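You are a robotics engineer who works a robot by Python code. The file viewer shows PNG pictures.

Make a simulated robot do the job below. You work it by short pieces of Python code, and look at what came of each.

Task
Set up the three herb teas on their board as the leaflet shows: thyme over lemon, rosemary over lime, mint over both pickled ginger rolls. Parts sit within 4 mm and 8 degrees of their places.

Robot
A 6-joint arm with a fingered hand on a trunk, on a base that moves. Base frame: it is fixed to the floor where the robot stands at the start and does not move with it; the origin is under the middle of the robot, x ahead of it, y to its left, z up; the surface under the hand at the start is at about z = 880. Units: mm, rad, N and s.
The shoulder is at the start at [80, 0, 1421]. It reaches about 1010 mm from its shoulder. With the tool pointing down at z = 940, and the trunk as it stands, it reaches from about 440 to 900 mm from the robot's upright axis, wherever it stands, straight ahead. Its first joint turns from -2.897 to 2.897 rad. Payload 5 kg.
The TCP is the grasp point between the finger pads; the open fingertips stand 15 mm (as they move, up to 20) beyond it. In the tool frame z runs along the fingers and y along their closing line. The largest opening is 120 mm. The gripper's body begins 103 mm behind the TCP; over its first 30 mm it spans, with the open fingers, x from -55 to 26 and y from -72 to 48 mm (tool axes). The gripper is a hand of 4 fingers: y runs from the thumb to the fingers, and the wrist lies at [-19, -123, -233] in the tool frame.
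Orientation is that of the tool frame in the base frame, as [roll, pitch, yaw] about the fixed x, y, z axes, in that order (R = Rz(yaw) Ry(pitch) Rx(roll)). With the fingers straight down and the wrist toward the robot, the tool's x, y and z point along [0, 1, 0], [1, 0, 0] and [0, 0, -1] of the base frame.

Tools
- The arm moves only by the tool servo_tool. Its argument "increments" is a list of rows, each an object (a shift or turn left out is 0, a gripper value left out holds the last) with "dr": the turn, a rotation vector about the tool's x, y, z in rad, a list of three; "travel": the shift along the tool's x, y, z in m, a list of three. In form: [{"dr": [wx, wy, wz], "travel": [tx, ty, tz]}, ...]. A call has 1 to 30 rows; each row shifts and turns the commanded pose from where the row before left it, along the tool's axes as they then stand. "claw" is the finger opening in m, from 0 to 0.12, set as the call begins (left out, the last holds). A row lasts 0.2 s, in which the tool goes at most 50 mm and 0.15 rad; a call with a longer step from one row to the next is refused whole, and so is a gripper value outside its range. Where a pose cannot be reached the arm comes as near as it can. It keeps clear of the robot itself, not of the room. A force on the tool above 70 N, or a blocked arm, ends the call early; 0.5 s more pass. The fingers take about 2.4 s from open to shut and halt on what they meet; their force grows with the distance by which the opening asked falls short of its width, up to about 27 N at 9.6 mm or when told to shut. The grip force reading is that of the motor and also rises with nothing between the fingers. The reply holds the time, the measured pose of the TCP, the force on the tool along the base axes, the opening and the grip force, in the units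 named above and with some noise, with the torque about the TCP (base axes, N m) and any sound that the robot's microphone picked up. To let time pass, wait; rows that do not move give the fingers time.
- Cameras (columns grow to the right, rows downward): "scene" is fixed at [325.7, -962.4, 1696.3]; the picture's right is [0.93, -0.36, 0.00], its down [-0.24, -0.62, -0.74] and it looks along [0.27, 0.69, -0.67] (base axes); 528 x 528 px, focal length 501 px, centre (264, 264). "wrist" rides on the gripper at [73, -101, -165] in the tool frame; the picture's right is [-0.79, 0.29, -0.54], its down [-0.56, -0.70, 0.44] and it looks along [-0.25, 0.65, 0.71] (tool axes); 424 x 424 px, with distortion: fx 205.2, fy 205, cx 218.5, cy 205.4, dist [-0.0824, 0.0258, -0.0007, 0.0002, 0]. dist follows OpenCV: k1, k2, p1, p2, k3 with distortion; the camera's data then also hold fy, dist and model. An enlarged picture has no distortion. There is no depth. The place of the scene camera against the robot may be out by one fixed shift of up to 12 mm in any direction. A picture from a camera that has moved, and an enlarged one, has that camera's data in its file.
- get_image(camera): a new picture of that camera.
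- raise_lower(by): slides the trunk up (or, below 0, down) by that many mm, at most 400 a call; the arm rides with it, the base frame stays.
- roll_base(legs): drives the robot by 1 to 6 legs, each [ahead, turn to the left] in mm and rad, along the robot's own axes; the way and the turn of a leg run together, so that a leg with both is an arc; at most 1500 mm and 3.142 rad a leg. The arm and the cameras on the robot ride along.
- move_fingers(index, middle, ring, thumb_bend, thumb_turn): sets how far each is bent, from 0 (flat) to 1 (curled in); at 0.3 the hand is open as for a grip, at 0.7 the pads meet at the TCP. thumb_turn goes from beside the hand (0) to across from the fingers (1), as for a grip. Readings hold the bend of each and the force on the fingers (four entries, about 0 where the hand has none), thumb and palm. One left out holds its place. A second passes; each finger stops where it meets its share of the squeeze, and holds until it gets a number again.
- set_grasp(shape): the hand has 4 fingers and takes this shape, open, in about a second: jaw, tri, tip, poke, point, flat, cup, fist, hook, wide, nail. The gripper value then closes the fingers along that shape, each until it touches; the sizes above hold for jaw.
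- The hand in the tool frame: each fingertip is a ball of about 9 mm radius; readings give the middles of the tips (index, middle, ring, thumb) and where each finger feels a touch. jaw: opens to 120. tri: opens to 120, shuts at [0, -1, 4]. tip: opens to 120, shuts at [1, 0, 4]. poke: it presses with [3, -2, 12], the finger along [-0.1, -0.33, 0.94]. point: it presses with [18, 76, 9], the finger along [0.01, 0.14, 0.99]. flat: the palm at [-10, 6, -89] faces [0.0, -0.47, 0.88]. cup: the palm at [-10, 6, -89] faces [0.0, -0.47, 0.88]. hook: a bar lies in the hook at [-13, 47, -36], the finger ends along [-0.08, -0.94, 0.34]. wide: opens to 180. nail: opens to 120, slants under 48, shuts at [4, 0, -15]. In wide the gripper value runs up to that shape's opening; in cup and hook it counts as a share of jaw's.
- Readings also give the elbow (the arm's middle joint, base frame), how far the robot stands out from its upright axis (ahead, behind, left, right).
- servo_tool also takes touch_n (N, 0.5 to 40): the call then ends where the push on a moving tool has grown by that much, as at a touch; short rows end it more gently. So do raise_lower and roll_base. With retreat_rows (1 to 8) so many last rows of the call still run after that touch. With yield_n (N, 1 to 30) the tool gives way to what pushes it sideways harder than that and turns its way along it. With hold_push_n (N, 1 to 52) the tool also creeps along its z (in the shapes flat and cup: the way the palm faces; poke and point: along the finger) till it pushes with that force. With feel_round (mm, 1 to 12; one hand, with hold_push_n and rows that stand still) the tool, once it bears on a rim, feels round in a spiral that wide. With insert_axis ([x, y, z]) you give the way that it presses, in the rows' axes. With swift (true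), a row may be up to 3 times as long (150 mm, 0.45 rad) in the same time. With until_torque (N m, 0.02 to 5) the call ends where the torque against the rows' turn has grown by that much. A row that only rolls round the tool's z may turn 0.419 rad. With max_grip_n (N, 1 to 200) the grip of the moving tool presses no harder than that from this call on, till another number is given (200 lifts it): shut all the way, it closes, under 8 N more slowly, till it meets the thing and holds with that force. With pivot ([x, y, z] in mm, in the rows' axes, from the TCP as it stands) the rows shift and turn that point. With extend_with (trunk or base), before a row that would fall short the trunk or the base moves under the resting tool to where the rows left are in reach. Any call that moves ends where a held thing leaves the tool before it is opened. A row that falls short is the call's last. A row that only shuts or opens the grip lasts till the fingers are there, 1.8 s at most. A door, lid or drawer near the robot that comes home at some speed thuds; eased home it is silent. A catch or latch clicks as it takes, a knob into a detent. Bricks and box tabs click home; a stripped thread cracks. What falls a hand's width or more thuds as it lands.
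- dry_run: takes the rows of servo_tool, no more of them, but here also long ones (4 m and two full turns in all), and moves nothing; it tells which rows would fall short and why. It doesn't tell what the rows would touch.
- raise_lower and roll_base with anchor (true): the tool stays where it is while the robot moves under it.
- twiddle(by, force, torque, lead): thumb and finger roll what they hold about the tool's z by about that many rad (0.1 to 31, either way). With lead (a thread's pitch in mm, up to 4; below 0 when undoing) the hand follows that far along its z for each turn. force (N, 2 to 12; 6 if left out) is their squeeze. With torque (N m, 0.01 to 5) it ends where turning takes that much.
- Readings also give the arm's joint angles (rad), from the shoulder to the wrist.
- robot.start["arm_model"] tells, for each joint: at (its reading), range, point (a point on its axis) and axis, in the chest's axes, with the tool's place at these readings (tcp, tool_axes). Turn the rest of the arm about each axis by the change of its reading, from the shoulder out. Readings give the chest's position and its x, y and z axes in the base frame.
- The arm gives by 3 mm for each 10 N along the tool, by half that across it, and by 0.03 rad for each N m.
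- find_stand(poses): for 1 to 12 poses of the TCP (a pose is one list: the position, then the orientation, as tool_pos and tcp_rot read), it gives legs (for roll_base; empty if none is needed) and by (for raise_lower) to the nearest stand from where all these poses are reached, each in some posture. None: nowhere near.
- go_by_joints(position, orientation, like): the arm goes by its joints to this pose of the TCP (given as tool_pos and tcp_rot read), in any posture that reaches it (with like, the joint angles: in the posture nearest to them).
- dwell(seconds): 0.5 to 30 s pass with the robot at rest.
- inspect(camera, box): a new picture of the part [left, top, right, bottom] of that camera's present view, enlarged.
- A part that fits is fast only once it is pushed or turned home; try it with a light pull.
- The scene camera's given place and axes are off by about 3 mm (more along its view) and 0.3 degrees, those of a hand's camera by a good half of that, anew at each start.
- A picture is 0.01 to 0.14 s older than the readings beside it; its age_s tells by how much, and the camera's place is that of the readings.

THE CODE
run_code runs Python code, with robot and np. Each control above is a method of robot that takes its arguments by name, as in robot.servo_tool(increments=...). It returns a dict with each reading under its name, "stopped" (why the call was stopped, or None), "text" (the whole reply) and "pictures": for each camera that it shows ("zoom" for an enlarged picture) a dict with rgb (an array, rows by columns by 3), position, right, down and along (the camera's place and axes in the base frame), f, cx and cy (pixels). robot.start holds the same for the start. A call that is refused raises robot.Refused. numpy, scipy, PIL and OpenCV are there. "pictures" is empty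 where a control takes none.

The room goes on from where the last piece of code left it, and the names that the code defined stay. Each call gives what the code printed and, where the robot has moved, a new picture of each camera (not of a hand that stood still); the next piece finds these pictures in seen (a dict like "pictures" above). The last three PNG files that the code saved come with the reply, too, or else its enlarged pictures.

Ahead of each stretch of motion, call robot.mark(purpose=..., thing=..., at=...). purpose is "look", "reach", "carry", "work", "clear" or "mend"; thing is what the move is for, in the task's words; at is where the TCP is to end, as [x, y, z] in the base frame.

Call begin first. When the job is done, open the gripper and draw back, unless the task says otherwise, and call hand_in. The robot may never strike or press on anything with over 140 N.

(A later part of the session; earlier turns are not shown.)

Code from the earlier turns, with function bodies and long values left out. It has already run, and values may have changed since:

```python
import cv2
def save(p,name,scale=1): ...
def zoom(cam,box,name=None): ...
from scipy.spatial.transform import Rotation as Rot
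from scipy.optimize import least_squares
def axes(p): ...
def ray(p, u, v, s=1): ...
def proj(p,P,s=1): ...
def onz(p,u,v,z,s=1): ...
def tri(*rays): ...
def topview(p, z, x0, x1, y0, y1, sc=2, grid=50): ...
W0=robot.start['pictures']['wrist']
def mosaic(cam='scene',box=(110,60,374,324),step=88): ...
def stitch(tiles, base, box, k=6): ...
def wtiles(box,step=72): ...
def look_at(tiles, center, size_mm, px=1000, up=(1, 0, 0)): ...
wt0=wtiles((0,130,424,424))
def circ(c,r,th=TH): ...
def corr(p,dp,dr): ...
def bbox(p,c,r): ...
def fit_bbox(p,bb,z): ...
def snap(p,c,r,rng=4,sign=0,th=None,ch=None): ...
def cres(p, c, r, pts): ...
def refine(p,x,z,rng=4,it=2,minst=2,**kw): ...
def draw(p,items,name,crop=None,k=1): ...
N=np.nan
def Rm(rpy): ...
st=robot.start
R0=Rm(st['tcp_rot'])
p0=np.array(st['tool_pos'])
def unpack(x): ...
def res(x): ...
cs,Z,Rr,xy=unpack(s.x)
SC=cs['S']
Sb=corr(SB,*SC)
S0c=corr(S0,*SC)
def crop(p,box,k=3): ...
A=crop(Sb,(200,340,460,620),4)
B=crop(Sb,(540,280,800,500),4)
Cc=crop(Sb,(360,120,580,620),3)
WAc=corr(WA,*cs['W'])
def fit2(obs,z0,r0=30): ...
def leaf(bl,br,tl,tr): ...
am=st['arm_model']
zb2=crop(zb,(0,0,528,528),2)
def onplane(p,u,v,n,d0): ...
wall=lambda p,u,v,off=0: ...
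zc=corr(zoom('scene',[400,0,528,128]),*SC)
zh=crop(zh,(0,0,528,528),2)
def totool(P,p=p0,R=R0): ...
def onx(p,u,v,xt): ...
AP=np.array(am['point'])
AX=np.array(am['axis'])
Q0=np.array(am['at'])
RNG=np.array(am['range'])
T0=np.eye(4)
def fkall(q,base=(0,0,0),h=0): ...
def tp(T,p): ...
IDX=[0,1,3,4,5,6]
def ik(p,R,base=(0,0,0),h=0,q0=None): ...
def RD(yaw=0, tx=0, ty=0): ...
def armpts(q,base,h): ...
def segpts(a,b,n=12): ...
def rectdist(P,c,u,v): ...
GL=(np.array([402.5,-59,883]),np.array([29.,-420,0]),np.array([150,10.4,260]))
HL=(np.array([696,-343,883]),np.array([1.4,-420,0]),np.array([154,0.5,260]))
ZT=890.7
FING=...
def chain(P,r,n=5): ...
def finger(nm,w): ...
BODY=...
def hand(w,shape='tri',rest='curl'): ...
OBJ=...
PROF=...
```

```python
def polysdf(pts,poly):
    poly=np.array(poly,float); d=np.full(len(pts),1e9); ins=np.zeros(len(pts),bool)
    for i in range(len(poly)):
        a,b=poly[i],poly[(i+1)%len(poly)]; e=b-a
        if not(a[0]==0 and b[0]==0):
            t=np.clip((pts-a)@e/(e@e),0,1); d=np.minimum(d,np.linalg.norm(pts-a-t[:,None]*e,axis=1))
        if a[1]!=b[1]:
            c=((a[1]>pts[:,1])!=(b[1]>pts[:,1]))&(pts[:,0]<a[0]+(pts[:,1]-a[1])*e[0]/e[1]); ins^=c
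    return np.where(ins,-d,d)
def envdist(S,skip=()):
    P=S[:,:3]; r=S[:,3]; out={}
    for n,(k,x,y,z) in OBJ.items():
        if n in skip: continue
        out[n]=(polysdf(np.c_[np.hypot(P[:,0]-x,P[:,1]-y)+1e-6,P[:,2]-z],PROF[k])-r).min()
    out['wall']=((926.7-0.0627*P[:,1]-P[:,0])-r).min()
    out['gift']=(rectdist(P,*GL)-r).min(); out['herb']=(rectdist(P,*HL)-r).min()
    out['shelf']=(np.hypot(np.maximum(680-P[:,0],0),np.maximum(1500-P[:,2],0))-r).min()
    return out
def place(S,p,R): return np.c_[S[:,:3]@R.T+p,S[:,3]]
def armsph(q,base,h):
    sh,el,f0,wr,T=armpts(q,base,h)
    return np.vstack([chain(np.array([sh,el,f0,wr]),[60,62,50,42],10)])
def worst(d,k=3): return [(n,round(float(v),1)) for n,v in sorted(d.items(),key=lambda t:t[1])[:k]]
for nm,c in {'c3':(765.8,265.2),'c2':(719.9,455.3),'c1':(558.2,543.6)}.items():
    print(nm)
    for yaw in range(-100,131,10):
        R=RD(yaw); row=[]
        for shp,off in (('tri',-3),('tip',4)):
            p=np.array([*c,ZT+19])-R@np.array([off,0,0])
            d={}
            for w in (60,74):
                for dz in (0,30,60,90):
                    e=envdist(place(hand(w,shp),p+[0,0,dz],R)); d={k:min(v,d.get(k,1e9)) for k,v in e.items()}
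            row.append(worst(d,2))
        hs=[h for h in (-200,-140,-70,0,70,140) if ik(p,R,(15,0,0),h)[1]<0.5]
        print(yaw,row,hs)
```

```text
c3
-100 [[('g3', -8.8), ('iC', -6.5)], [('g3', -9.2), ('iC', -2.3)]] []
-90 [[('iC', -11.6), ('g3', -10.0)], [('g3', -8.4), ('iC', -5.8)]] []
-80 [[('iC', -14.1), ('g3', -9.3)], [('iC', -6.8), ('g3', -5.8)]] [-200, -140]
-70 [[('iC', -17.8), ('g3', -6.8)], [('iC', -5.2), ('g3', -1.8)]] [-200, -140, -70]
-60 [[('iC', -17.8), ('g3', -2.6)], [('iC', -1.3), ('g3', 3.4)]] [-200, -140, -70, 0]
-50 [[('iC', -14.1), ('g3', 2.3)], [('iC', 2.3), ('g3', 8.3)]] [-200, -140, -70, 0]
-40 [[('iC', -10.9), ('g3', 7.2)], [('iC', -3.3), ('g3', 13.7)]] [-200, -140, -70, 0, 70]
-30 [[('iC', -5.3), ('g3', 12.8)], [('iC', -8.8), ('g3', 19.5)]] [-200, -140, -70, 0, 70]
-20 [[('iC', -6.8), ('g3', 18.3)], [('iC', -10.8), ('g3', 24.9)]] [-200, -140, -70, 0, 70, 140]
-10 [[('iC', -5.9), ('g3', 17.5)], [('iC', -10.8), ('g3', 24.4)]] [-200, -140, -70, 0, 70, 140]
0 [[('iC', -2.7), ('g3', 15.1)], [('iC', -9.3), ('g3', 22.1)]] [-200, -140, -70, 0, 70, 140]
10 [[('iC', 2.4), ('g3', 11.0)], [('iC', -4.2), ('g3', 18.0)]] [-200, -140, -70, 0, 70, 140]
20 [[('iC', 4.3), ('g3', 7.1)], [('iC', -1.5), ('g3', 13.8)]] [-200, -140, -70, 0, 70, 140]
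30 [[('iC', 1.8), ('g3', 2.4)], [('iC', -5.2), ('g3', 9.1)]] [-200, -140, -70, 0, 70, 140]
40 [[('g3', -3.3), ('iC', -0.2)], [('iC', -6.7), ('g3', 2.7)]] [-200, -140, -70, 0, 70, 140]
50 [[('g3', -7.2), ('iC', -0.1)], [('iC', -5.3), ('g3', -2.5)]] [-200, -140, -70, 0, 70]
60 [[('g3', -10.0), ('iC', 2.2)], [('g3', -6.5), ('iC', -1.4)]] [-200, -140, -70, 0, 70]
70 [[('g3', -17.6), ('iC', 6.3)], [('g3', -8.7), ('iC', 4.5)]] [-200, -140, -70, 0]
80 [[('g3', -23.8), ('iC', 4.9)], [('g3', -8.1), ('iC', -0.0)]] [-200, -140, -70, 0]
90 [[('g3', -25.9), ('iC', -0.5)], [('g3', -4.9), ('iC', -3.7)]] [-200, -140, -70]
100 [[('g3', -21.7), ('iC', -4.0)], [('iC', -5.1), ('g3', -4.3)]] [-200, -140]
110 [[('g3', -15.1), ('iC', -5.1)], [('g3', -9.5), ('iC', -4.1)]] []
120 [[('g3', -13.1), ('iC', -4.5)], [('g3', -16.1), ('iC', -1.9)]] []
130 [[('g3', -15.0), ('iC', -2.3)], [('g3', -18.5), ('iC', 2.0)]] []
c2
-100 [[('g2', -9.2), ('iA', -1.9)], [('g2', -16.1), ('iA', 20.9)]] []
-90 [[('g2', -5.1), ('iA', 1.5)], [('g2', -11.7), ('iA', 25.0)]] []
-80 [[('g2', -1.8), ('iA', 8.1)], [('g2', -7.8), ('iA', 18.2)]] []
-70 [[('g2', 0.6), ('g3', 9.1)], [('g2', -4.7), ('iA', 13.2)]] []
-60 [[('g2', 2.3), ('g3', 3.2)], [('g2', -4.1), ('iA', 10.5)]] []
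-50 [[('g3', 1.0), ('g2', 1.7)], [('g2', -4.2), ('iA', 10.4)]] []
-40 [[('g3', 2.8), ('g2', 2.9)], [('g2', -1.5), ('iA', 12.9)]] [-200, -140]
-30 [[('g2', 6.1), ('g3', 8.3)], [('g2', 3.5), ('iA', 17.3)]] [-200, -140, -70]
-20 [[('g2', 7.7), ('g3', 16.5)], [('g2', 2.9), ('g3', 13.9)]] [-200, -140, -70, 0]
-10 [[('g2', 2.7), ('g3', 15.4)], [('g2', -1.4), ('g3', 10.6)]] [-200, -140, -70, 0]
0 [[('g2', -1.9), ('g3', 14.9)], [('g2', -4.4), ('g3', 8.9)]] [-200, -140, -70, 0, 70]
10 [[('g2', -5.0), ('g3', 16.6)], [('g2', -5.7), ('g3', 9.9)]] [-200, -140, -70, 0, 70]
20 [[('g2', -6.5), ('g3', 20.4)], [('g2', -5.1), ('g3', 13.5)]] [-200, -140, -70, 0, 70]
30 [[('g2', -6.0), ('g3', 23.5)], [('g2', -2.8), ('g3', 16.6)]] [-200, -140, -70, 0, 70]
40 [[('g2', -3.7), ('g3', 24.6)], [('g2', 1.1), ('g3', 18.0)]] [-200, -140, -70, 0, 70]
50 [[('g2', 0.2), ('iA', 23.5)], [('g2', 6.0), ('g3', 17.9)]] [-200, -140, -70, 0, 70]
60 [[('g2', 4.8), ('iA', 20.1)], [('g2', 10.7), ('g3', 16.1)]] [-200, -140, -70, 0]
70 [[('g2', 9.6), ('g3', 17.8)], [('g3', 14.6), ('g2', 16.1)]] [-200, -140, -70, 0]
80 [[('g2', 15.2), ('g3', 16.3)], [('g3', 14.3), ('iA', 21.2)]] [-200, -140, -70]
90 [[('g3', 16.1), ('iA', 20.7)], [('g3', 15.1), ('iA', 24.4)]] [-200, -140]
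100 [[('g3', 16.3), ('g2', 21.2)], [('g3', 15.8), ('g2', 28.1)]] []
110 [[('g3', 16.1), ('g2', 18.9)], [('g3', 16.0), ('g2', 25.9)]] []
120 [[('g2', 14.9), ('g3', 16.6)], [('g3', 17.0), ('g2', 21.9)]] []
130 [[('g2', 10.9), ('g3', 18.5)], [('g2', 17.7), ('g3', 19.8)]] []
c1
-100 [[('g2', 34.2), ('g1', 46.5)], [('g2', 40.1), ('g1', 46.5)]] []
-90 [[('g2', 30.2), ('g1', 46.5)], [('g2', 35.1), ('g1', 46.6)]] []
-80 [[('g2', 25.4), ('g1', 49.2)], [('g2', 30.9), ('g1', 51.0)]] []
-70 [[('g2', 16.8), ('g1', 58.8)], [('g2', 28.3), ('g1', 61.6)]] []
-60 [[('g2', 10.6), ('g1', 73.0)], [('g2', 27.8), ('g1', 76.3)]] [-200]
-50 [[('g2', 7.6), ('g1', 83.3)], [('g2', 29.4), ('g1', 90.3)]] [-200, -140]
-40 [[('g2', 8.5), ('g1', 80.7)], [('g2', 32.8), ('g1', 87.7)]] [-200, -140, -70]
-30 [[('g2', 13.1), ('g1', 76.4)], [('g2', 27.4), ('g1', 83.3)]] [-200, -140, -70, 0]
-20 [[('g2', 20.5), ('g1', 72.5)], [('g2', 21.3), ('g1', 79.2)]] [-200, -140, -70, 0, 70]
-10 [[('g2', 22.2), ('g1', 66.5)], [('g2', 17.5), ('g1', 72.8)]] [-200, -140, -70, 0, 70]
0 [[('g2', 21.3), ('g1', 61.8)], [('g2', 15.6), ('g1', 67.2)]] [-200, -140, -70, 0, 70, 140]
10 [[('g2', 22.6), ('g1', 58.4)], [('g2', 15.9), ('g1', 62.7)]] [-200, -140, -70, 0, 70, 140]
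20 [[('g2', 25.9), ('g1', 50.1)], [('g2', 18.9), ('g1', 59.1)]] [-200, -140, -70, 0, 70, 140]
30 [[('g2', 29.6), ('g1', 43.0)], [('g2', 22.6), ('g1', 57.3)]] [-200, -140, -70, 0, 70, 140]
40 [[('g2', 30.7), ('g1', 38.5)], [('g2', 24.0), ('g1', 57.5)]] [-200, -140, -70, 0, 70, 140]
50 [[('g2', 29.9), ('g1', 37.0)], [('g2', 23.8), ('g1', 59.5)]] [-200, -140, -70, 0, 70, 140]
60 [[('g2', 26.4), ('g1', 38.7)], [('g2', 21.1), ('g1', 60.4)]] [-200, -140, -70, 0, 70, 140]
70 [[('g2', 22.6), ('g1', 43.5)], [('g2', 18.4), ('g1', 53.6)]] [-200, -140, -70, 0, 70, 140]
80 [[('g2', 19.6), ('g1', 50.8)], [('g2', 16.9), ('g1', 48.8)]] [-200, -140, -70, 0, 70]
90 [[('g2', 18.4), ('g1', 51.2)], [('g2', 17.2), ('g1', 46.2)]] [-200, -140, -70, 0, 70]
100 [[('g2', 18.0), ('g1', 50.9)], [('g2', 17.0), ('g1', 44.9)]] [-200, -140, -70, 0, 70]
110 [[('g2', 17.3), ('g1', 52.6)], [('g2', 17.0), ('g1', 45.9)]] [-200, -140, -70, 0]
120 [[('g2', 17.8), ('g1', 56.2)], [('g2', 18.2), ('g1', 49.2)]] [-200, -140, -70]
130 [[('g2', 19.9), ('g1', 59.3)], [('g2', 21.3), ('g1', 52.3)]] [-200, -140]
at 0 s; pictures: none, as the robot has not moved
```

```python
from scipy.spatial.transform import Slerp
def rows_from(poses,p,R):
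    rows=[]
    for pp,RR in poses:
        rows.append({'travel':((R.T@(pp-p))/1000).tolist(),'dr':Rot.from_matrix(R.T@RR).as_rotvec().tolist()}); p,R=pp,RR
    return rows
CMD=[p0.copy(),R0.copy()]
for x in (860,880,895,905,915):
    tgt=np.array([x,0,940.]); q,e=ik(tgt,RD(0))
    r=robot.dry_run(increments=rows_from([(tgt,RD(0))],*CMD))
    print(x,round(e,1),round(q[3],2),r['text'][:400])
for base in [(0,0,0),(20,0,0)]:
  for nm,tg in {'r1':(733.3,-10.9),'r2':(740.6,-127.8),'r3':(747.9,-244.9)}.items():
    for h in (0,60,100,120,140):
        best=[]
        for yaw in range(-110,-30,5):
            q,e=ik(np.array([*tg,931.]),RD(yaw),base,h)
            if e>0.5 or q[3]<0.3: continue
            d=envdist(np.vstack([armsph(q,base,h),place(hand(70),np.array([*tg,931.]),RD(yaw))]))
            best.append((worst(d,1)[0][::-1],yaw,round(q[3],2),round(q[5],2)))
        print(base,nm,h,sorted(best)[::-1][:2])
```

```text
860 0.0 0.93 every row is in reach
fingertips at the last pose, as now bent (base frame): [[929.0, 8.0, 935.0], [930.0, -14.0, 934.0], [930.0, -36.0, 939.0], [792.0, 0.0, 938.0]]
880 0.0 0.77 every row is in reach
fingertips at the last pose, as now bent (base frame): [[949.0, 8.0, 935.0], [950.0, -14.0, 934.0], [950.0, -36.0, 939.0], [812.0, 0.0, 938.0]]
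895 0.0 0.61 every row is in reach
fingertips at the last pose, as now bent (base frame): [[964.0, 8.0, 935.0], [965.0, -14.0, 934.0], [965.0, -36.0, 939.0], [827.0, 0.0, 938.0]]
905 0.0 0.46 every row is in reach
fingertips at the last pose, as now bent (base frame): [[974.0, 8.0, 935.0], [975.0, -14.0, 934.0], [975.0, -36.0, 939.0], [837.0, 0.0, 938.0]]
915 3.0 0.21 would fall short: row 1 (row 1: the arm is stretched; short by 6.0 mm and 0.0 rad; the last pose is in reach with the trunk moved by -50.0 mm; with extend_with the robot looks for a place from which the rows are in reach)
fingertips at the last pose, as now bent (base frame): [[984.0, 8.0, 935.0], [985.0, -14.0, 934.0], [985.0, -36.0, 939.0], [847.0, 0.0, 938.0]]
(0, 0, 0) r1 0 [((63.8, 'wall'), -100, np.float64(0.85), np.float64(-1.85)), ((62.2, 'iB'), -95, np.float64(0.93), np.float64(-1.83))]
(0, 0, 0) r1 60 [((63.8, 'wall'), -100, np.float64(0.59), np.float64(-1.68)), ((62.2, 'iB'), -95, np.float64(0.71), np.float64(-1.68))]
(0, 0, 0) r1 100 [((62.2, 'iB'), -95, np.float64(0.44), np.float64(-1.52)), ((61.0, 'iB'), -50, np.float64(1.16), np.float64(-1.3))]
(0, 0, 0) r1 120 [((61.0, 'iB'), -50, np.float64(1.1), np.float64(-1.25)), ((60.6, 'iB'), -90, np.float64(0.43), np.float64(-1.44))]
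(0, 0, 0) r1 140 [((61.0, 'iB'), -50, np.float64(1.02), np.float64(-1.19)), ((59.6, 'iB'), -55, np.float64(0.97), np.float64(-1.23))]
(0, 0, 0) r2 0 [((-0.1, 'gift'), -110, np.float64(0.67), np.float64(-1.78)), ((-1.7, 'gift'), -100, np.float64(0.86), np.float64(-1.75))]
(0, 0, 0) r2 60 [((25.9, 'gift'), -105, np.float64(0.47), np.float64(-1.57)), ((13.6, 'gift'), -100, np.float64(0.62), np.float64(-1.59))]
(0, 0, 0) r2 100 [((30.1, 'gift'), -95, np.float64(0.49), np.float64(-1.43)), ((18.3, 'gift'), -90, np.float64(0.63), np.float64(-1.44))]
(0, 0, 0) r2 120 [((31.9, 'gift'), -90, np.float64(0.48), np.float64(-1.35)), ((21.0, 'gift'), -85, np.float64(0.62), np.float64(-1.35))]
(0, 0, 0) r2 140 [((34.8, 'gift'), -85, np.float64(0.45), np.float64(-1.26)), ((22.3, 'gift'), -80, np.float64(0.6), np.float64(-1.26))]
(0, 0, 0) r3 0 [((3.7, 'gift'), -110, np.float64(0.38), np.float64(-1.56)), ((-19.8, 'gift'), -105, np.float64(0.58), np.float64(-1.59))]
(0, 0, 0) r3 60 [((1.7, 'gift'), -95, np.float64(0.52), np.float64(-1.39)), ((-9.9, 'gift'), -90, np.float64(0.66), np.float64(-1.39))]
(0, 0, 0) r3 100 [((8.8, 'gift'), -85, np.float64(0.52), np.float64(-1.23)), ((-0.9, 'gift'), -80, np.float64(0.64), np.float64(-1.22))]
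(0, 0, 0) r3 120 [((13.6, 'gift'), -80, np.float64(0.5), np.float64(-1.14)), ((2.8, 'gift'), -75, np.float64(0.62), np.float64(-1.13))]
(0, 0, 0) r3 140 [((19.2, 'gift'), -75, np.float64(0.44), np.float64(-1.03)), ((8.8, 'gift'), -70, np.float64(0.57), np.float64(-1.03))]
(20, 0, 0) r1 0 [((63.8, 'wall'), -100, np.float64(0.99), np.float64(-1.91)), ((62.2, 'iB'), -95, np.float64(1.06), np.float64(-1.88))]
(20, 0, 0) r1 60 [((63.8, 'wall'), -100, np.float64(0.79), np.float64(-1.76)), ((62.2, 'iB'), -95, np.float64(0.88), np.float64(-1.74))]
(20, 0, 0) r1 100 [((63.8, 'wall'), -100, np.float64(0.58), np.float64(-1.62)), ((62.2, 'iB'), -95, np.float64(0.7), np.float64(-1.62))]
(20, 0, 0) r1 120 [((63.8, 'wall'), -100, np.float64(0.39), np.float64(-1.52)), ((62.2, 'iB'), -95, np.float64(0.57), np.float64(-1.55))]
(20, 0, 0) r1 140 [((62.2, 'iB'), -95, np.float64(0.35), np.float64(-1.43)), ((61.0, 'iB'), -50, np.float64(1.13), np.float64(-1.23))]
(20, 0, 0) r2 0 [((-1.5, 'gift'), -95, np.float64(1.07), np.float64(-1.78)), ((-1.9, 'gift'), -100, np.float64(1.01), np.float64(-1.81))]
(20, 0, 0) r2 60 [((14.6, 'gift'), -110, np.float64(0.6), np.float64(-1.68)), ((7.9, 'gift'), -105, np.float64(0.72), np.float64(-1.68))]
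(20, 0, 0) r2 100 [((35.5, 'gift'), -105, np.float64(0.46), np.float64(-1.52)), ((22.2, 'gift'), -100, np.float64(0.61), np.float64(-1.53))]
(20, 0, 0) r2 120 [((39.1, 'gift'), -100, np.float64(0.45), np.float64(-1.44)), ((26.5, 'gift'), -95, np.float64(0.61), np.float64(-1.45))]
(20, 0, 0) r2 140 [((43.0, 'gift'), -95, np.float64(0.42), np.float64(-1.36)), ((29.0, 'gift'), -90, np.float64(0.59), np.float64(-1.37))]
(20, 0, 0) r3 0 [((-29.3, 'gift'), -110, np.float64(0.69), np.float64(-1.68)), ((-40.6, 'gift'), -45, np.float64(1.37), np.float64(-1.32))]
(20, 0, 0) r3 60 [((7.4, 'gift'), -105, np.float64(0.5), np.float64(-1.48)), ((-7.1, 'gift'), -100, np.float64(0.64), np.float64(-1.49))]
(20, 0, 0) r3 100 [((13.9, 'gift'), -95, np.float64(0.51), np.float64(-1.33)), ((1.6, 'gift'), -90, np.float64(0.64), np.float64(-1.33))]
(20, 0, 0) r3 120 [((18.3, 'gift'), -90, np.float64(0.5), np.float64(-1.25)), ((5.6, 'gift'), -85, np.float64(0.63), np.float64(-1.24))]
(20, 0, 0) r3 140 [((22.8, 'herb'), -85, np.float64(0.46), np.float64(-1.15)), ((11.3, 'gift'), -80, np.float64(0.6), np.float64(-1.15))]
at 0 s; pictures: scene, wrist
```

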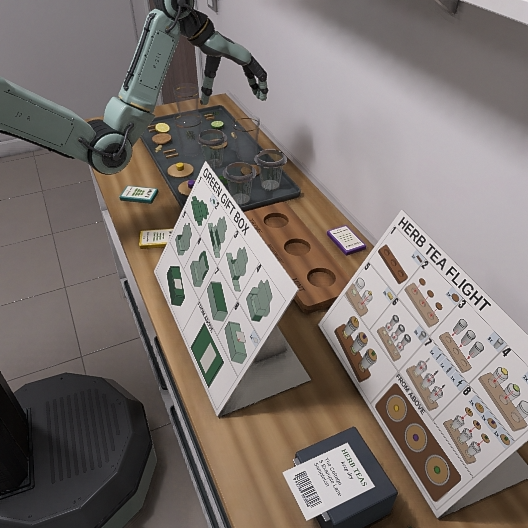

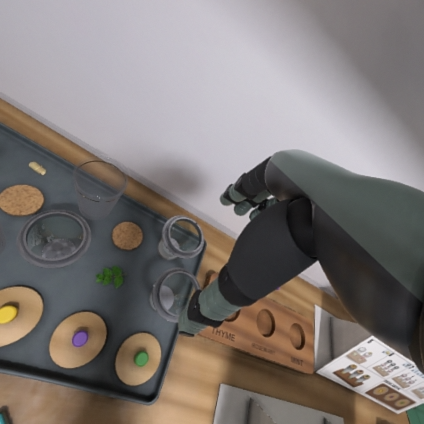

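```python
BASE=[0.,0.,0.]; HH=[0.]; QQ=[Q0.copy()]; LAST=[st]
def smooth(wps,start=None,v=45,w=0.13,acc=12,rad=60,vend=None):
    # wps: list of (p,R); rounded polyline, eased at both ends; returns poses, one a row
    start=start or CMD
    Ps=[np.array(start[0],float)]+[np.array(a,float) for a,b in wps]; Rs=[start[1]]+[b for a,b in wps]
    L=[max(np.linalg.norm(Ps[i+1]-Ps[i]),np.linalg.norm(Rot.from_matrix(Rs[i].T@Rs[i+1]).as_rotvec())*v/w,1e-3) for i in range(len(wps))]
    S=np.r_[0,np.cumsum(L)]; sl=Slerp(S,Rot.from_matrix(np.array(Rs)))
    def lin(s):
        s=float(np.clip(s,0,S[-1])); return np.array([np.interp(s,S,[p[k] for p in Ps]) for k in range(3)]),sl([s])[0]
    def at(s):
        for i in range(1,len(S)-1):
            r=min(rad,L[i-1]/2,L[i]/2)
            if abs(s-S[i])<r:
                t=(s-S[i]+r)/(2*r); (a,A),(b,B),(c,C)=lin(S[i]-r),lin(S[i]),lin(S[i]+r)
                mix=lambda A,B:A*Rot.from_rotvec((A.inv()*B).as_rotvec()*t)
                return (1-t)**2*a+2*t*(1-t)*b+t*t*c,mix(mix(A,B),mix(B,C)).as_matrix()
        p,R=lin(s); return p,R.as_matrix()
    n=1
    while True:
        k=np.arange(n); stp=np.minimum(np.minimum(v,acc*(k+.8)),acc*(n-k-1+(.5 if vend is None else vend/acc)))
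        if stp.sum()>=S[-1]: break
        n+=1
    ss=np.cumsum(stp)*S[-1]/stp.sum()
    return [at(s) for s in ss]
def check(poses,S,skip=(),held=None,h=None,base=None,hskip=()):
    q=QQ[0].copy(); d={}; err=0; q3=9; q5=0; dq=0; h=HH[0] if h is None else h; base=BASE if base is None else base
    for p,R in poses:
        qn,e=ik(p,R,base,h,q); dq=max(dq,np.abs(qn-q).max()); q=qn; err=max(err,e); q3=min(q3,q[3]); q5=max(q5,abs(q[5]))
        for tag,SS,sk in (('',place(S,p,R),skip),('arm-',armsph(q,base,h),()))+((('held-',place(held,p,R),tuple(skip)+tuple(hskip)),) if held is not None else ()):
            for k,v in envdist(SS,sk).items(): d[tag+k]=min(v,d.get(tag+k,1e9))
    print('rows',len(poses),'ikerr %.1f q3min %.2f q5max %.2f dq %.2f'%(err,q3,q5,dq),worst(d,4))
    return err<0.5,min(d.values())
def upd(r,show=True,reset=False):
    LAST[0]=r; QQ[0]=np.array(r['joint angles']); HH[0]=r['chest position'][2]-1421.4
    p=np.array(r['tool_pos']); R=Rm(r['tcp_rot'])
    if reset or r['stopped']: CMD[0],CMD[1]=p.copy(),R.copy()
    if show:
        print('stop:',r['stopped'],'| pos',p,'err',p-CMD[0],'rot err',np.degrees(Rot.from_matrix(R@CMD[1].T).as_rotvec()).round(2).tolist(),'F',r['contact_force'],'open',r['opening'],'grip',r['gripper_force'],'h %.0f'%HH[0],'t',r['time_s'])
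        print('   tips',r['fingertips'],'ff',r['finger forces'],{k:v for k,v in r.items() if k not in st and k!='pictures'})
    return r
def run(poses,**kw):
    r=None
    for i in range(0,len(poses),30):
        part=poses[i:i+30]; rows=rows_from(part,*CMD)
        r=robot.servo_tool(increments=rows,**kw); CMD[0],CMD[1]=part[-1][0].copy(),part[-1][1].copy()
        upd(r,show=(i+30>=len(poses) or bool(r['stopped'])))
        if r['stopped']: break
    return r
def still(n=1,**kw): return run([(CMD[0].copy(),CMD[1].copy())]*n,**kw)
g=[robot.get_image(camera='wrist') for i in range(4)]
print(g[0].keys()); print(g[0]['text']); print([x['pictures']['wrist']['position'] for x in g])
R1=RD(35); hov=np.array([552,540,1060.])
ps=smooth([(hov,R1)]); check(ps,hand(120)); print(robot.dry_run(increments=rows_from(ps,*CMD))['text'])
```

```text
dict_keys(['stopped', 'text', 'taken', 'pictures'])
taken
[array([ 588.8,  256.6, 1333.1]), array([ 588.8,  256.6, 1333.1]), array([ 588.8,  256.6, 1333.1]), array([ 588.8,  256.6, 1333.1])]
rows 13 ikerr 0.0 q3min 1.47 q5max 1.93 dq 0.07 [('g2', 58.2), ('g1', 58.8), ('g3', 101.5), ('shelf', 104.2)]
every row is in reach
fingertips at the last pose, as now bent (base frame): [[603.0, 585.0, 1057.0], [617.0, 567.0, 1055.0], [629.0, 549.0, 1060.0], [496.0, 499.0, 1058.0]]
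at 0 s; pictures: scene, wrist
```

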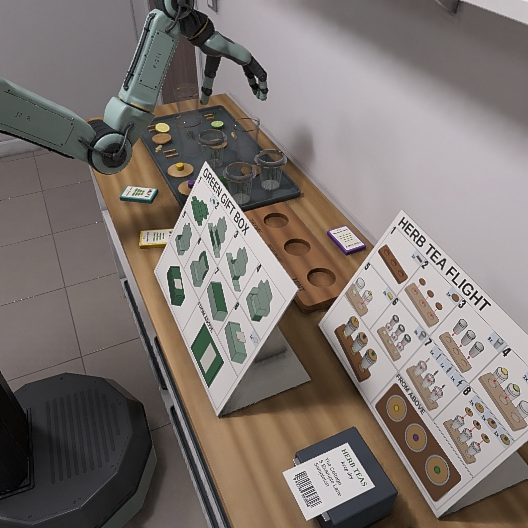

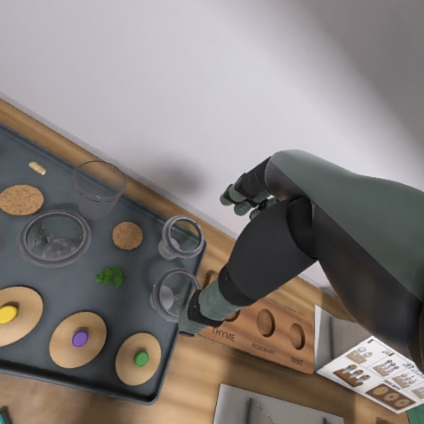

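```python
robot.mark(purpose='reach',thing='cork coaster',at=[558,543,912])
r=upd(robot.set_grasp(shape='tri'))
r=run(ps,claw=0.078)
print(r['text'])
def wlook(center,size,px=1000,step=72,up=(1,0,0),ret_tiles=False):
    w=robot.get_image(camera='wrist')['pictures']['wrist']
    o=np.array(w['position']); a=np.array(center)-o; a/=np.linalg.norm(a); rr=np.cross(a,up); rr/=np.linalg.norm(rr); d=np.cross(a,rr)
    g=np.linspace(-.5,.5,15)*size
    pts=np.array([np.array(center)+i*rr+j*d for i in g for j in g])
    c=(pts-o)@axes(w).T; pts=pts[(c[:,2]>0)&(np.hypot(c[:,0],c[:,1])/c[:,2]<1.9)]
    uv=proj(w,pts); lo=np.clip(uv.min(0)-3,0,424).astype(int); hi=np.clip(uv.max(0)+3,0,424).astype(int)
    tiles=[]
    for v in range(lo[1],hi[1],step-12):
        for u in range(lo[0],hi[0],step-12):
            u0=min(u,424-step); v0=min(v,424-step)
            if ((uv[:,0]>u0-8)&(uv[:,0]<u0+step+8)&(uv[:,1]>v0-8)&(uv[:,1]<v0+step+8)).any(): tiles.append(zoom('wrist',[int(u0),int(v0),int(u0+step),int(v0+step)]))
    p=look_at(tiles+[w],center,size,px,up); p['tool']=(np.array(LAST[0]['tool_pos']),Rm(LAST[0]['tcp_rot'])); p['raw']=w; p['cmd']=(CMD[0].copy(),CMD[1].copy())
    return p
def slook(center,size,px=1000):
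    c=proj(S0c,center)[0]; D=np.linalg.norm(np.array(center)-S0c['position']); hw=max(44,int(size/D*500.8*0.6)+3)
    box=[int(c[0])-hw,int(c[1])-hw,int(c[0])+hw,int(c[1])+hw]
    sh=[max(0,-box[0])-max(0,box[2]-528),max(0,-box[1])-max(0,box[3]-528)]
    t=corr(zoom('scene',[box[0]+sh[0],box[1]+sh[1],box[2]+sh[0],box[3]+sh[1]]),*SC)
    return look_at([t],center,size,px,up=(0,0,1))
W1=wlook((650,560,900),400,1400); save(W1,'a.png')
H1=slook(CMD[0]+[0,0,70],300); save(H1,'b.png')
print(totool(W1['position'],*W1['tool']),totool(W1['position'],*CMD),totool(W0['position']))
```

```text
stop: None | pos [ 689.3  186.1 1168.5] err [-0.1  0.   0. ] rot err [0.0, 0.0, 0.0] F [0.1, -0.5, 0.3] open 118.8 grip 0.2 h 0 t 0.9
   tips [[11.2, 67.7, 4.0], [-11.3, 69.0, 5.1], [-32.7, -9.0, -62.7], [-0.1, -70.0, 1.0]] ff [0.0, 0.0, 0.0, 0.0, 0.1, 0.0] {}
stop: None | pos [ 554.5  540.5 1061.3] err [2.5 0.5 1.3] rot err [0.09, -0.12, 0.02] F [0.7, -0.4, 0.4] open 77.9 grip 0.1 h 0 t 3.9
   tips [[10.1, 48.3, 4.7], [-11.8, 48.2, 4.7], [-33.3, -8.2, -65.1], [-0.5, -48.3, 4.2]] ff [0.0, 0.0, 0.0, 0.0, 0.0, 0.1] {"joints allow a turn about the tool's z of": [1.571, -1.571]}
time_s: 3.9
tool_pos: [554.5, 540.5, 1061.3]
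tcp_rot: [3.139, 0.0, 2.182]
contact_force: [0.7, -0.4, 0.4]
torque: [-0.01, -0.01, 0.02]
opening: 77.9
gripper_force: 0.1
shape: tri
bend: [0.44, 0.44, 0.95, 0.44, 0.99]
finger forces: [0.0, 0.0, 0.0, 0.0, 0.0, 0.1]
fingertips: [[10.1, 48.3, 4.7], [-11.8, 48.2, 4.7], [-33.3, -8.2, -65.1], [-0.5, -48.3, 4.2]]
joint angles: [-0.869, 0.7, 0.0, 1.468, -0.155, -1.536, 0.213]
elbow: [265.0, 222.5, 1135.7]
joints allow a turn about the tool's z of: [1.571, -1.571]
trunk travel left (down, up): [-700.0, 140.0]
robot x, y, heading: [1.5, -0.5, 0.001]
stands out: [636.0, 296.0, 601.0, 338.0]
chest position: [-0.6, 0.7, 1421.4]
chest axes: [[1.0, 0.0, 0.0], [0.0, 1.0, 0.0], [0.0, 0.0, 1.0]]
[  73.  -102.5 -164.4] [  71.9 -100.6 -165.4] [  70.3 -100.6 -164.7]
at 4 s; pictures: scene, wrist, a.png, b.png
```

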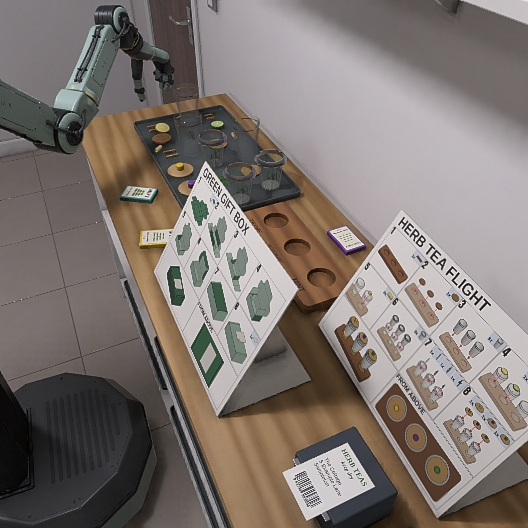

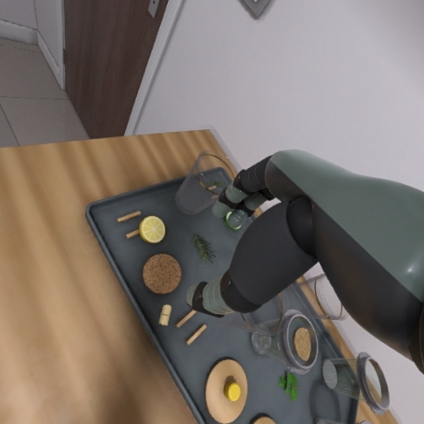

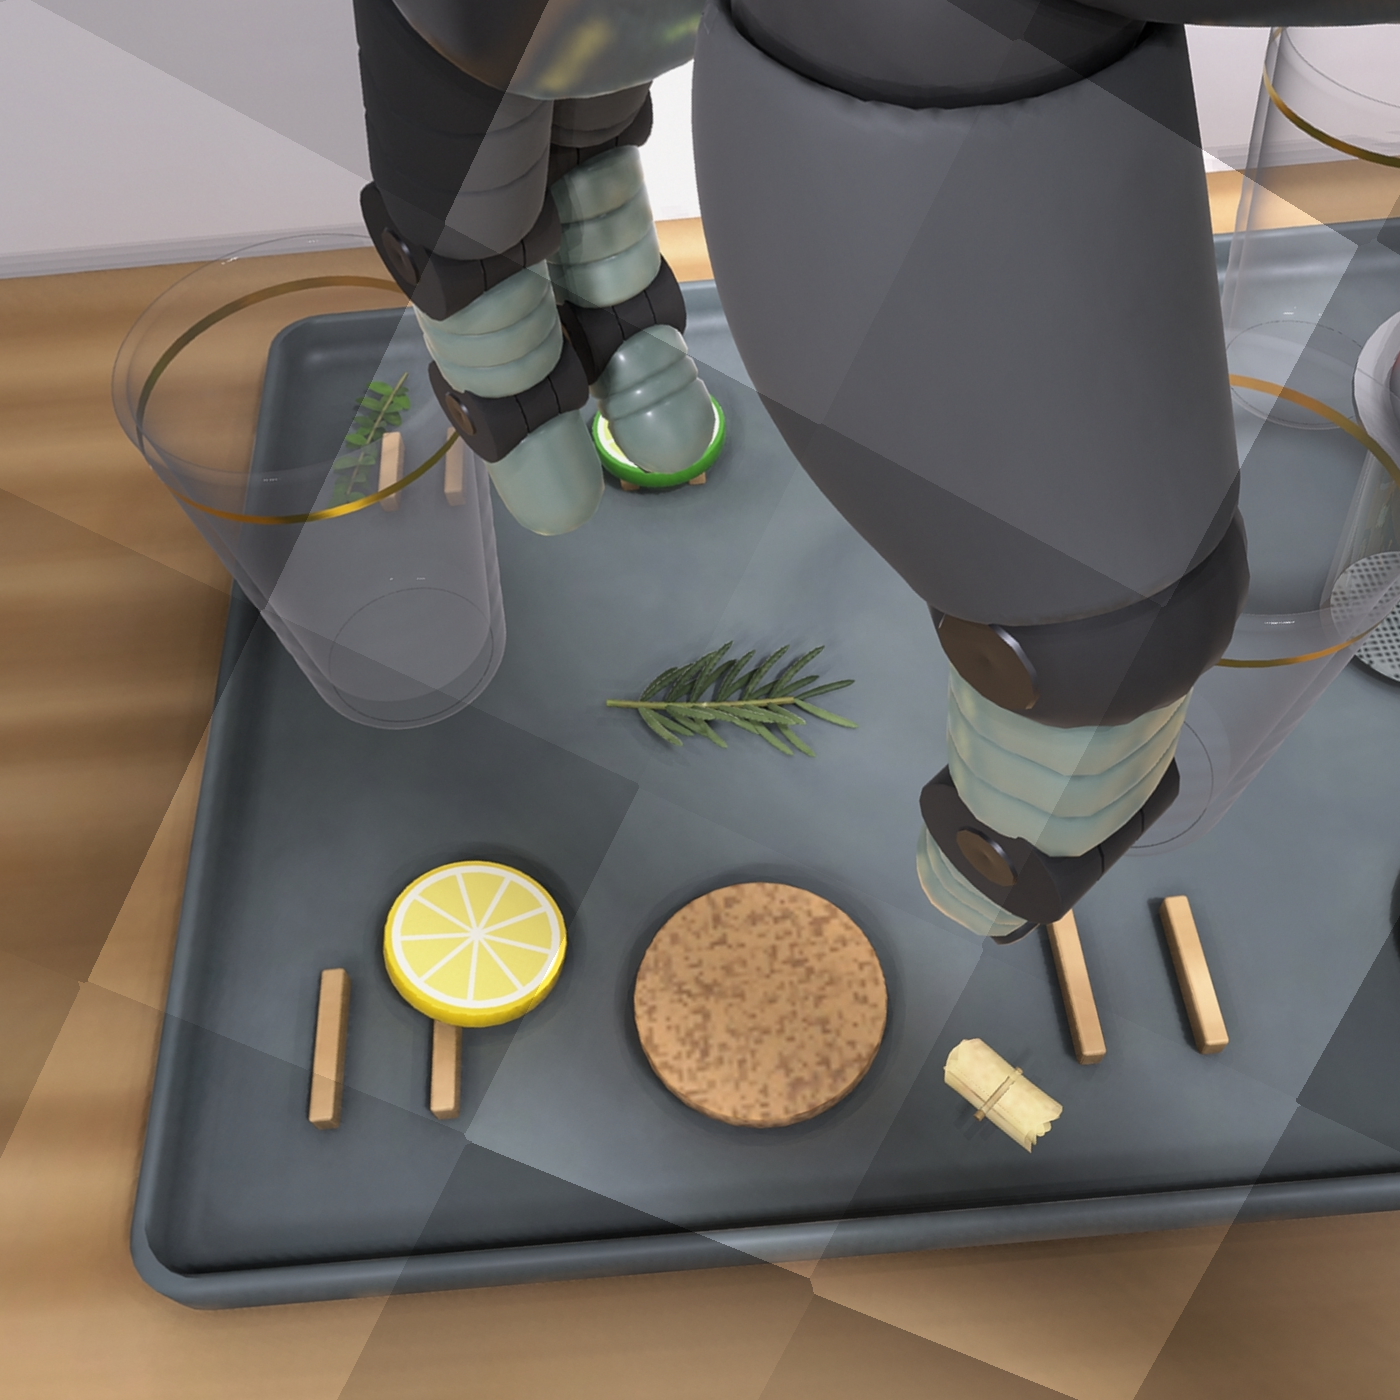

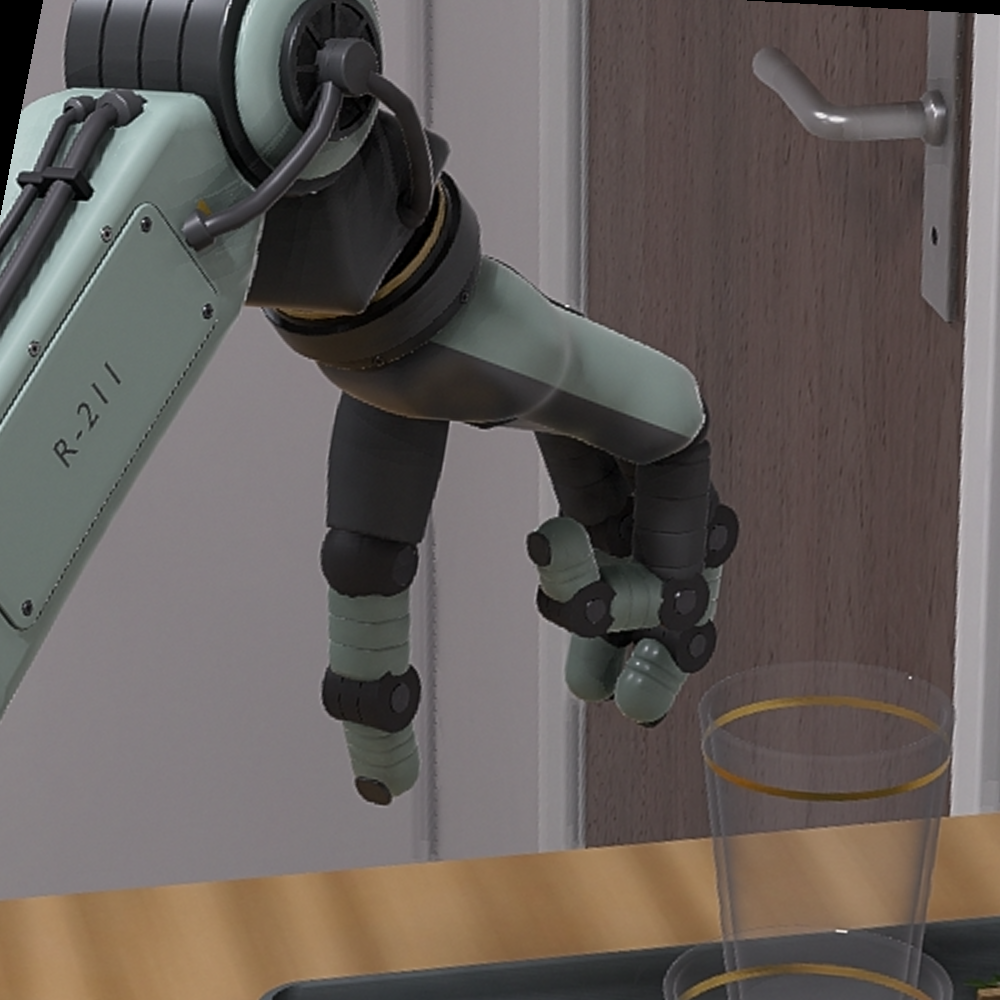

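```python
RW0=axes(W0)@R0  # camera axes in tool frame (rows)
WE={'dp':R0.T@cs['W'][0],'dr':R0.T@cs['W'][1]}
def wc(p):
    R=p['tool'][1]; return corr(p,R@WE['dp'],R@WE['dr'])
W1c=wc(W1)
x,ptsW,q=refine(W1c,fit_bbox(W1c,[636,886,883,1123],902.7),902.7,3); print('c1 wrist',x,q)
x,ptsS,q=refine(Sb,fit_bbox(A,[212,676,400,625],902.7),902.7,3); print('c1 scene',x,q)
print('c1',fit2([(A,[212,676,400,625]),(W1c,[636,886,883,1123])],902))
print('g1 bot',fit2([(Cc,[220,484,696,818]),(W1c,[329,492,588,721])],890))
print('g1 gold',fit2([(Cc,[72,515,126,309]),(W1c,[139,N,281,520])],997))
print('lemon',tri(ray(A,461,257),ray(W1c,477,934)))
print('rose stem',tri(ray(Cc,317,900),ray(W1c,608,703)),'tip',tri(ray(Cc,385,1035),ray(W1c,793,700)))
print('thyme stem',tri(ray(B,512,172),ray(W1c,406,373)))
print('knob y',tri(ray(Sb,420,628),ray(W1c,*proj(W1c,[568.9,337.1,916])[0])))
print('rail',tri(ray(A,549,955),ray(W1c,1212,1040)),tri(ray(A,155,327),ray(W1c,443,1110)))
print('ginger1 ends',onz(W1c,960,1058,897),onz(W1c,1045,1128,897))
# fingertip balls as seen by the wrist camera
for i,uv in ((0,(551,484)),(1,(662,425))):
    t=np.array(r['fingertips'][i]); print(i,proj(W1c,W1['tool'][0]+W1['tool'][1]@t),proj(W1c,CMD[0]+CMD[1]@t),uv)
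tt=[CMD[0]+CMD[1]@np.array(t) for t in r['fingertips']]
print(proj(H1,np.array(tt)), proj(H1,np.array([W1['tool'][0]+W1['tool'][1]@np.array(t) for t in r['fingertips']])))
```

```text
c1 wrist [557.3 544.8  30.9] (157, 0.48)
c1 scene [558.1 544.1  30.9] (176, 0.31)
c1 (array([558.1, 544.7, 902. ,  31.2]), array([-2.3, -1.1,  2.7, -0.5, -1.4,  0.7, -3.2, -4. ]))
g1 bot (array([677.4, 649.6, 888.5,  25.4]), array([-0.6, -0.7,  1.6, -0.1, -0.8,  0.2, -1.8, -1.3]))
g1 gold (array([677.2, 649.8, 995.9,  40.9]), array([-0.7, -0.1,  0.8,  0.3, -0.4,  0. , -0.2, -1.4]))
lemon (array([576.5, 617.2, 901.7]), [0.3, 0.3])
rose stem (array([654.1, 587.3, 891.9]), [0.7, 0.7]) tip (array([652.8, 532.9, 891.4]), [0.3, 0.3])
thyme stem (array([798.1, 664.7, 891.5]), [0.2, 0.2])
knob y (array([568.6, 337.3, 916.2]), [0.2, 0.2])
rail (array([546.5, 435.2, 895.3]), [0.3, 0.3]) (array([533.2, 622.7, 896.2]), [0.8, 0.8])
ginger1 ends [542.4 496.6 897. ] [525.1 478.6 897. ]
0 [[546.6 476.1]] [[550.  492.9]] (551, 484)
1 [[654.4 418.6]] [[657.9 434.8]] (662, 425)
[[590.4 679.8]
 [639.6 699.4]
 [557.3 550.5]
 [383.7 771.7]] [[598.  674.5]
 [647.3 694. ]
 [565.  545.6]
 [391.8 767. ]]
at 4 s; pictures: none, as the robot has not moved
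```

```python
print('tray corner',tri(ray(Sb,1143,778),ray(WAc,1210,255)))
for v in (1225,1243,1262): print([onz(W1c,760,v,z) for z in (890,903)])
save(topview(W1c,900,480,700,420,700,4,grid=20),'a.png')
def FK(r): 
    return fkall(np.array(r['joint angles']),(0,0,0),r['chest position'][2]-1421.4)[1]
print(FK(r)[:3,3])
```

```text
tray corner (array([849. ,  97.9, 908.3]), [2.3, 2.3])
[array([505.8, 546.2, 890. ]), array([502.8, 546. , 903. ])]
[array([501.8, 546.3, 890. ]), array([498.9, 546.1, 903. ])]
[array([497.6, 546.4, 890. ]), array([494.9, 546.2, 903. ])]
[ 553.9  540.9 1061.6]
at 4 s; pictures: a.png
```

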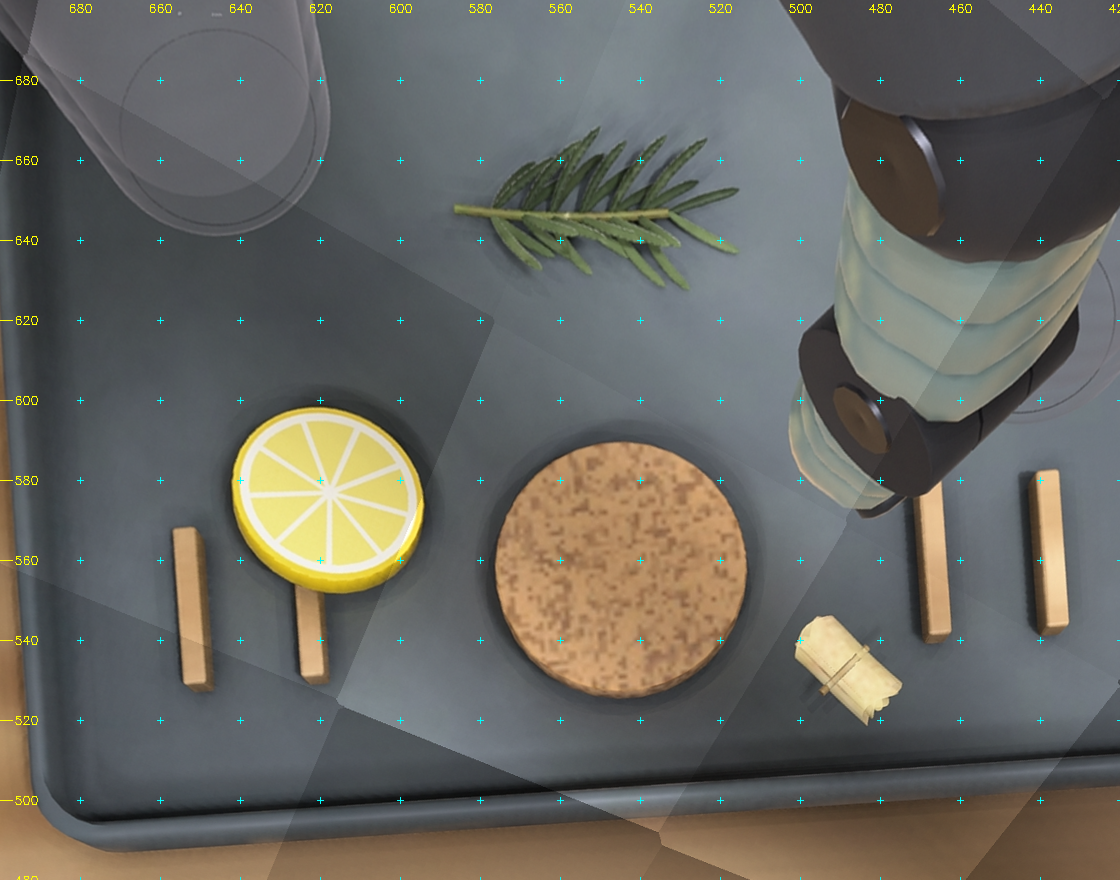

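```python
C1=np.array([557.8,544.5,902.3])
R1=RD(33)
g1p=C1-R1@np.array([-0.7,0.8,0])-[1.2,0.3,0]
ps=smooth([(np.array([g1p[0],g1p[1],928.]),R1)])
ok,dm=check(ps,hand(78))
if ok and dm>8: r=run(ps,claw=0.074)
def tipsW(use='avg'):
    r=LAST[0]; p=np.array(r['tool_pos']); R=Rm(r['tcp_rot']); return np.array([p+R@np.array(t) for t in r['fingertips']])
W2=wlook(C1+[0,0,10],150,1000); W2c=wc(W2)
x,_,q=refine(W2c,[C1[0],C1[1],30.9],C1[2],14,it=3); print('c1',x,q)
print('tips',tipsW())
draw(W2c,[([x[0],x[1],C1[2]],x[2])]+[(t,0) for t in tipsW()],'a.png')
H=slook(C1+[0,0,20],170); draw(H,[(t,0) for t in tipsW()],'b.png')
print(totool(W2['position'],*W2['tool']),totool(W2['position'],*CMD))
```

```text
rows 7 ikerr 0.0 q3min 1.24 q5max 1.52 dq 0.08 [('g2', 34.0), ('g1', 44.0), ('iA', 135.4), ('ly', 138.9)]
stop: None | pos [555.3 542.4 928.1] err [-0.2 -2.   0.1] rot err [0.24, 0.05, 0.36] F [0.0, -0.3, -0.1] open 74.2 grip 0.1 h 0 t 5.8
   tips [[11.8, 45.9, 4.8], [-11.7, 46.5, 4.9], [-33.3, -8.2, -65.1], [-0.3, -46.6, 3.9]] ff [0.0, 0.0, 0.0, 0.0, 0.0, 0.0] {"joints allow a turn about the tool's z of": [1.222, -1.396]}
c1 [556.9 545.7  30.8] (140, 0.51)
tips [[587.1 577.5 923.4]
 [600.6 558.2 923.2]
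 [566.8 509.8 993.1]
 [516.5 516.5 924.1]]
[  73.2 -101.3 -165.4] [  70.4 -103.2 -165.6]
at 6 s; pictures: scene, wrist, a.png, b.png
```

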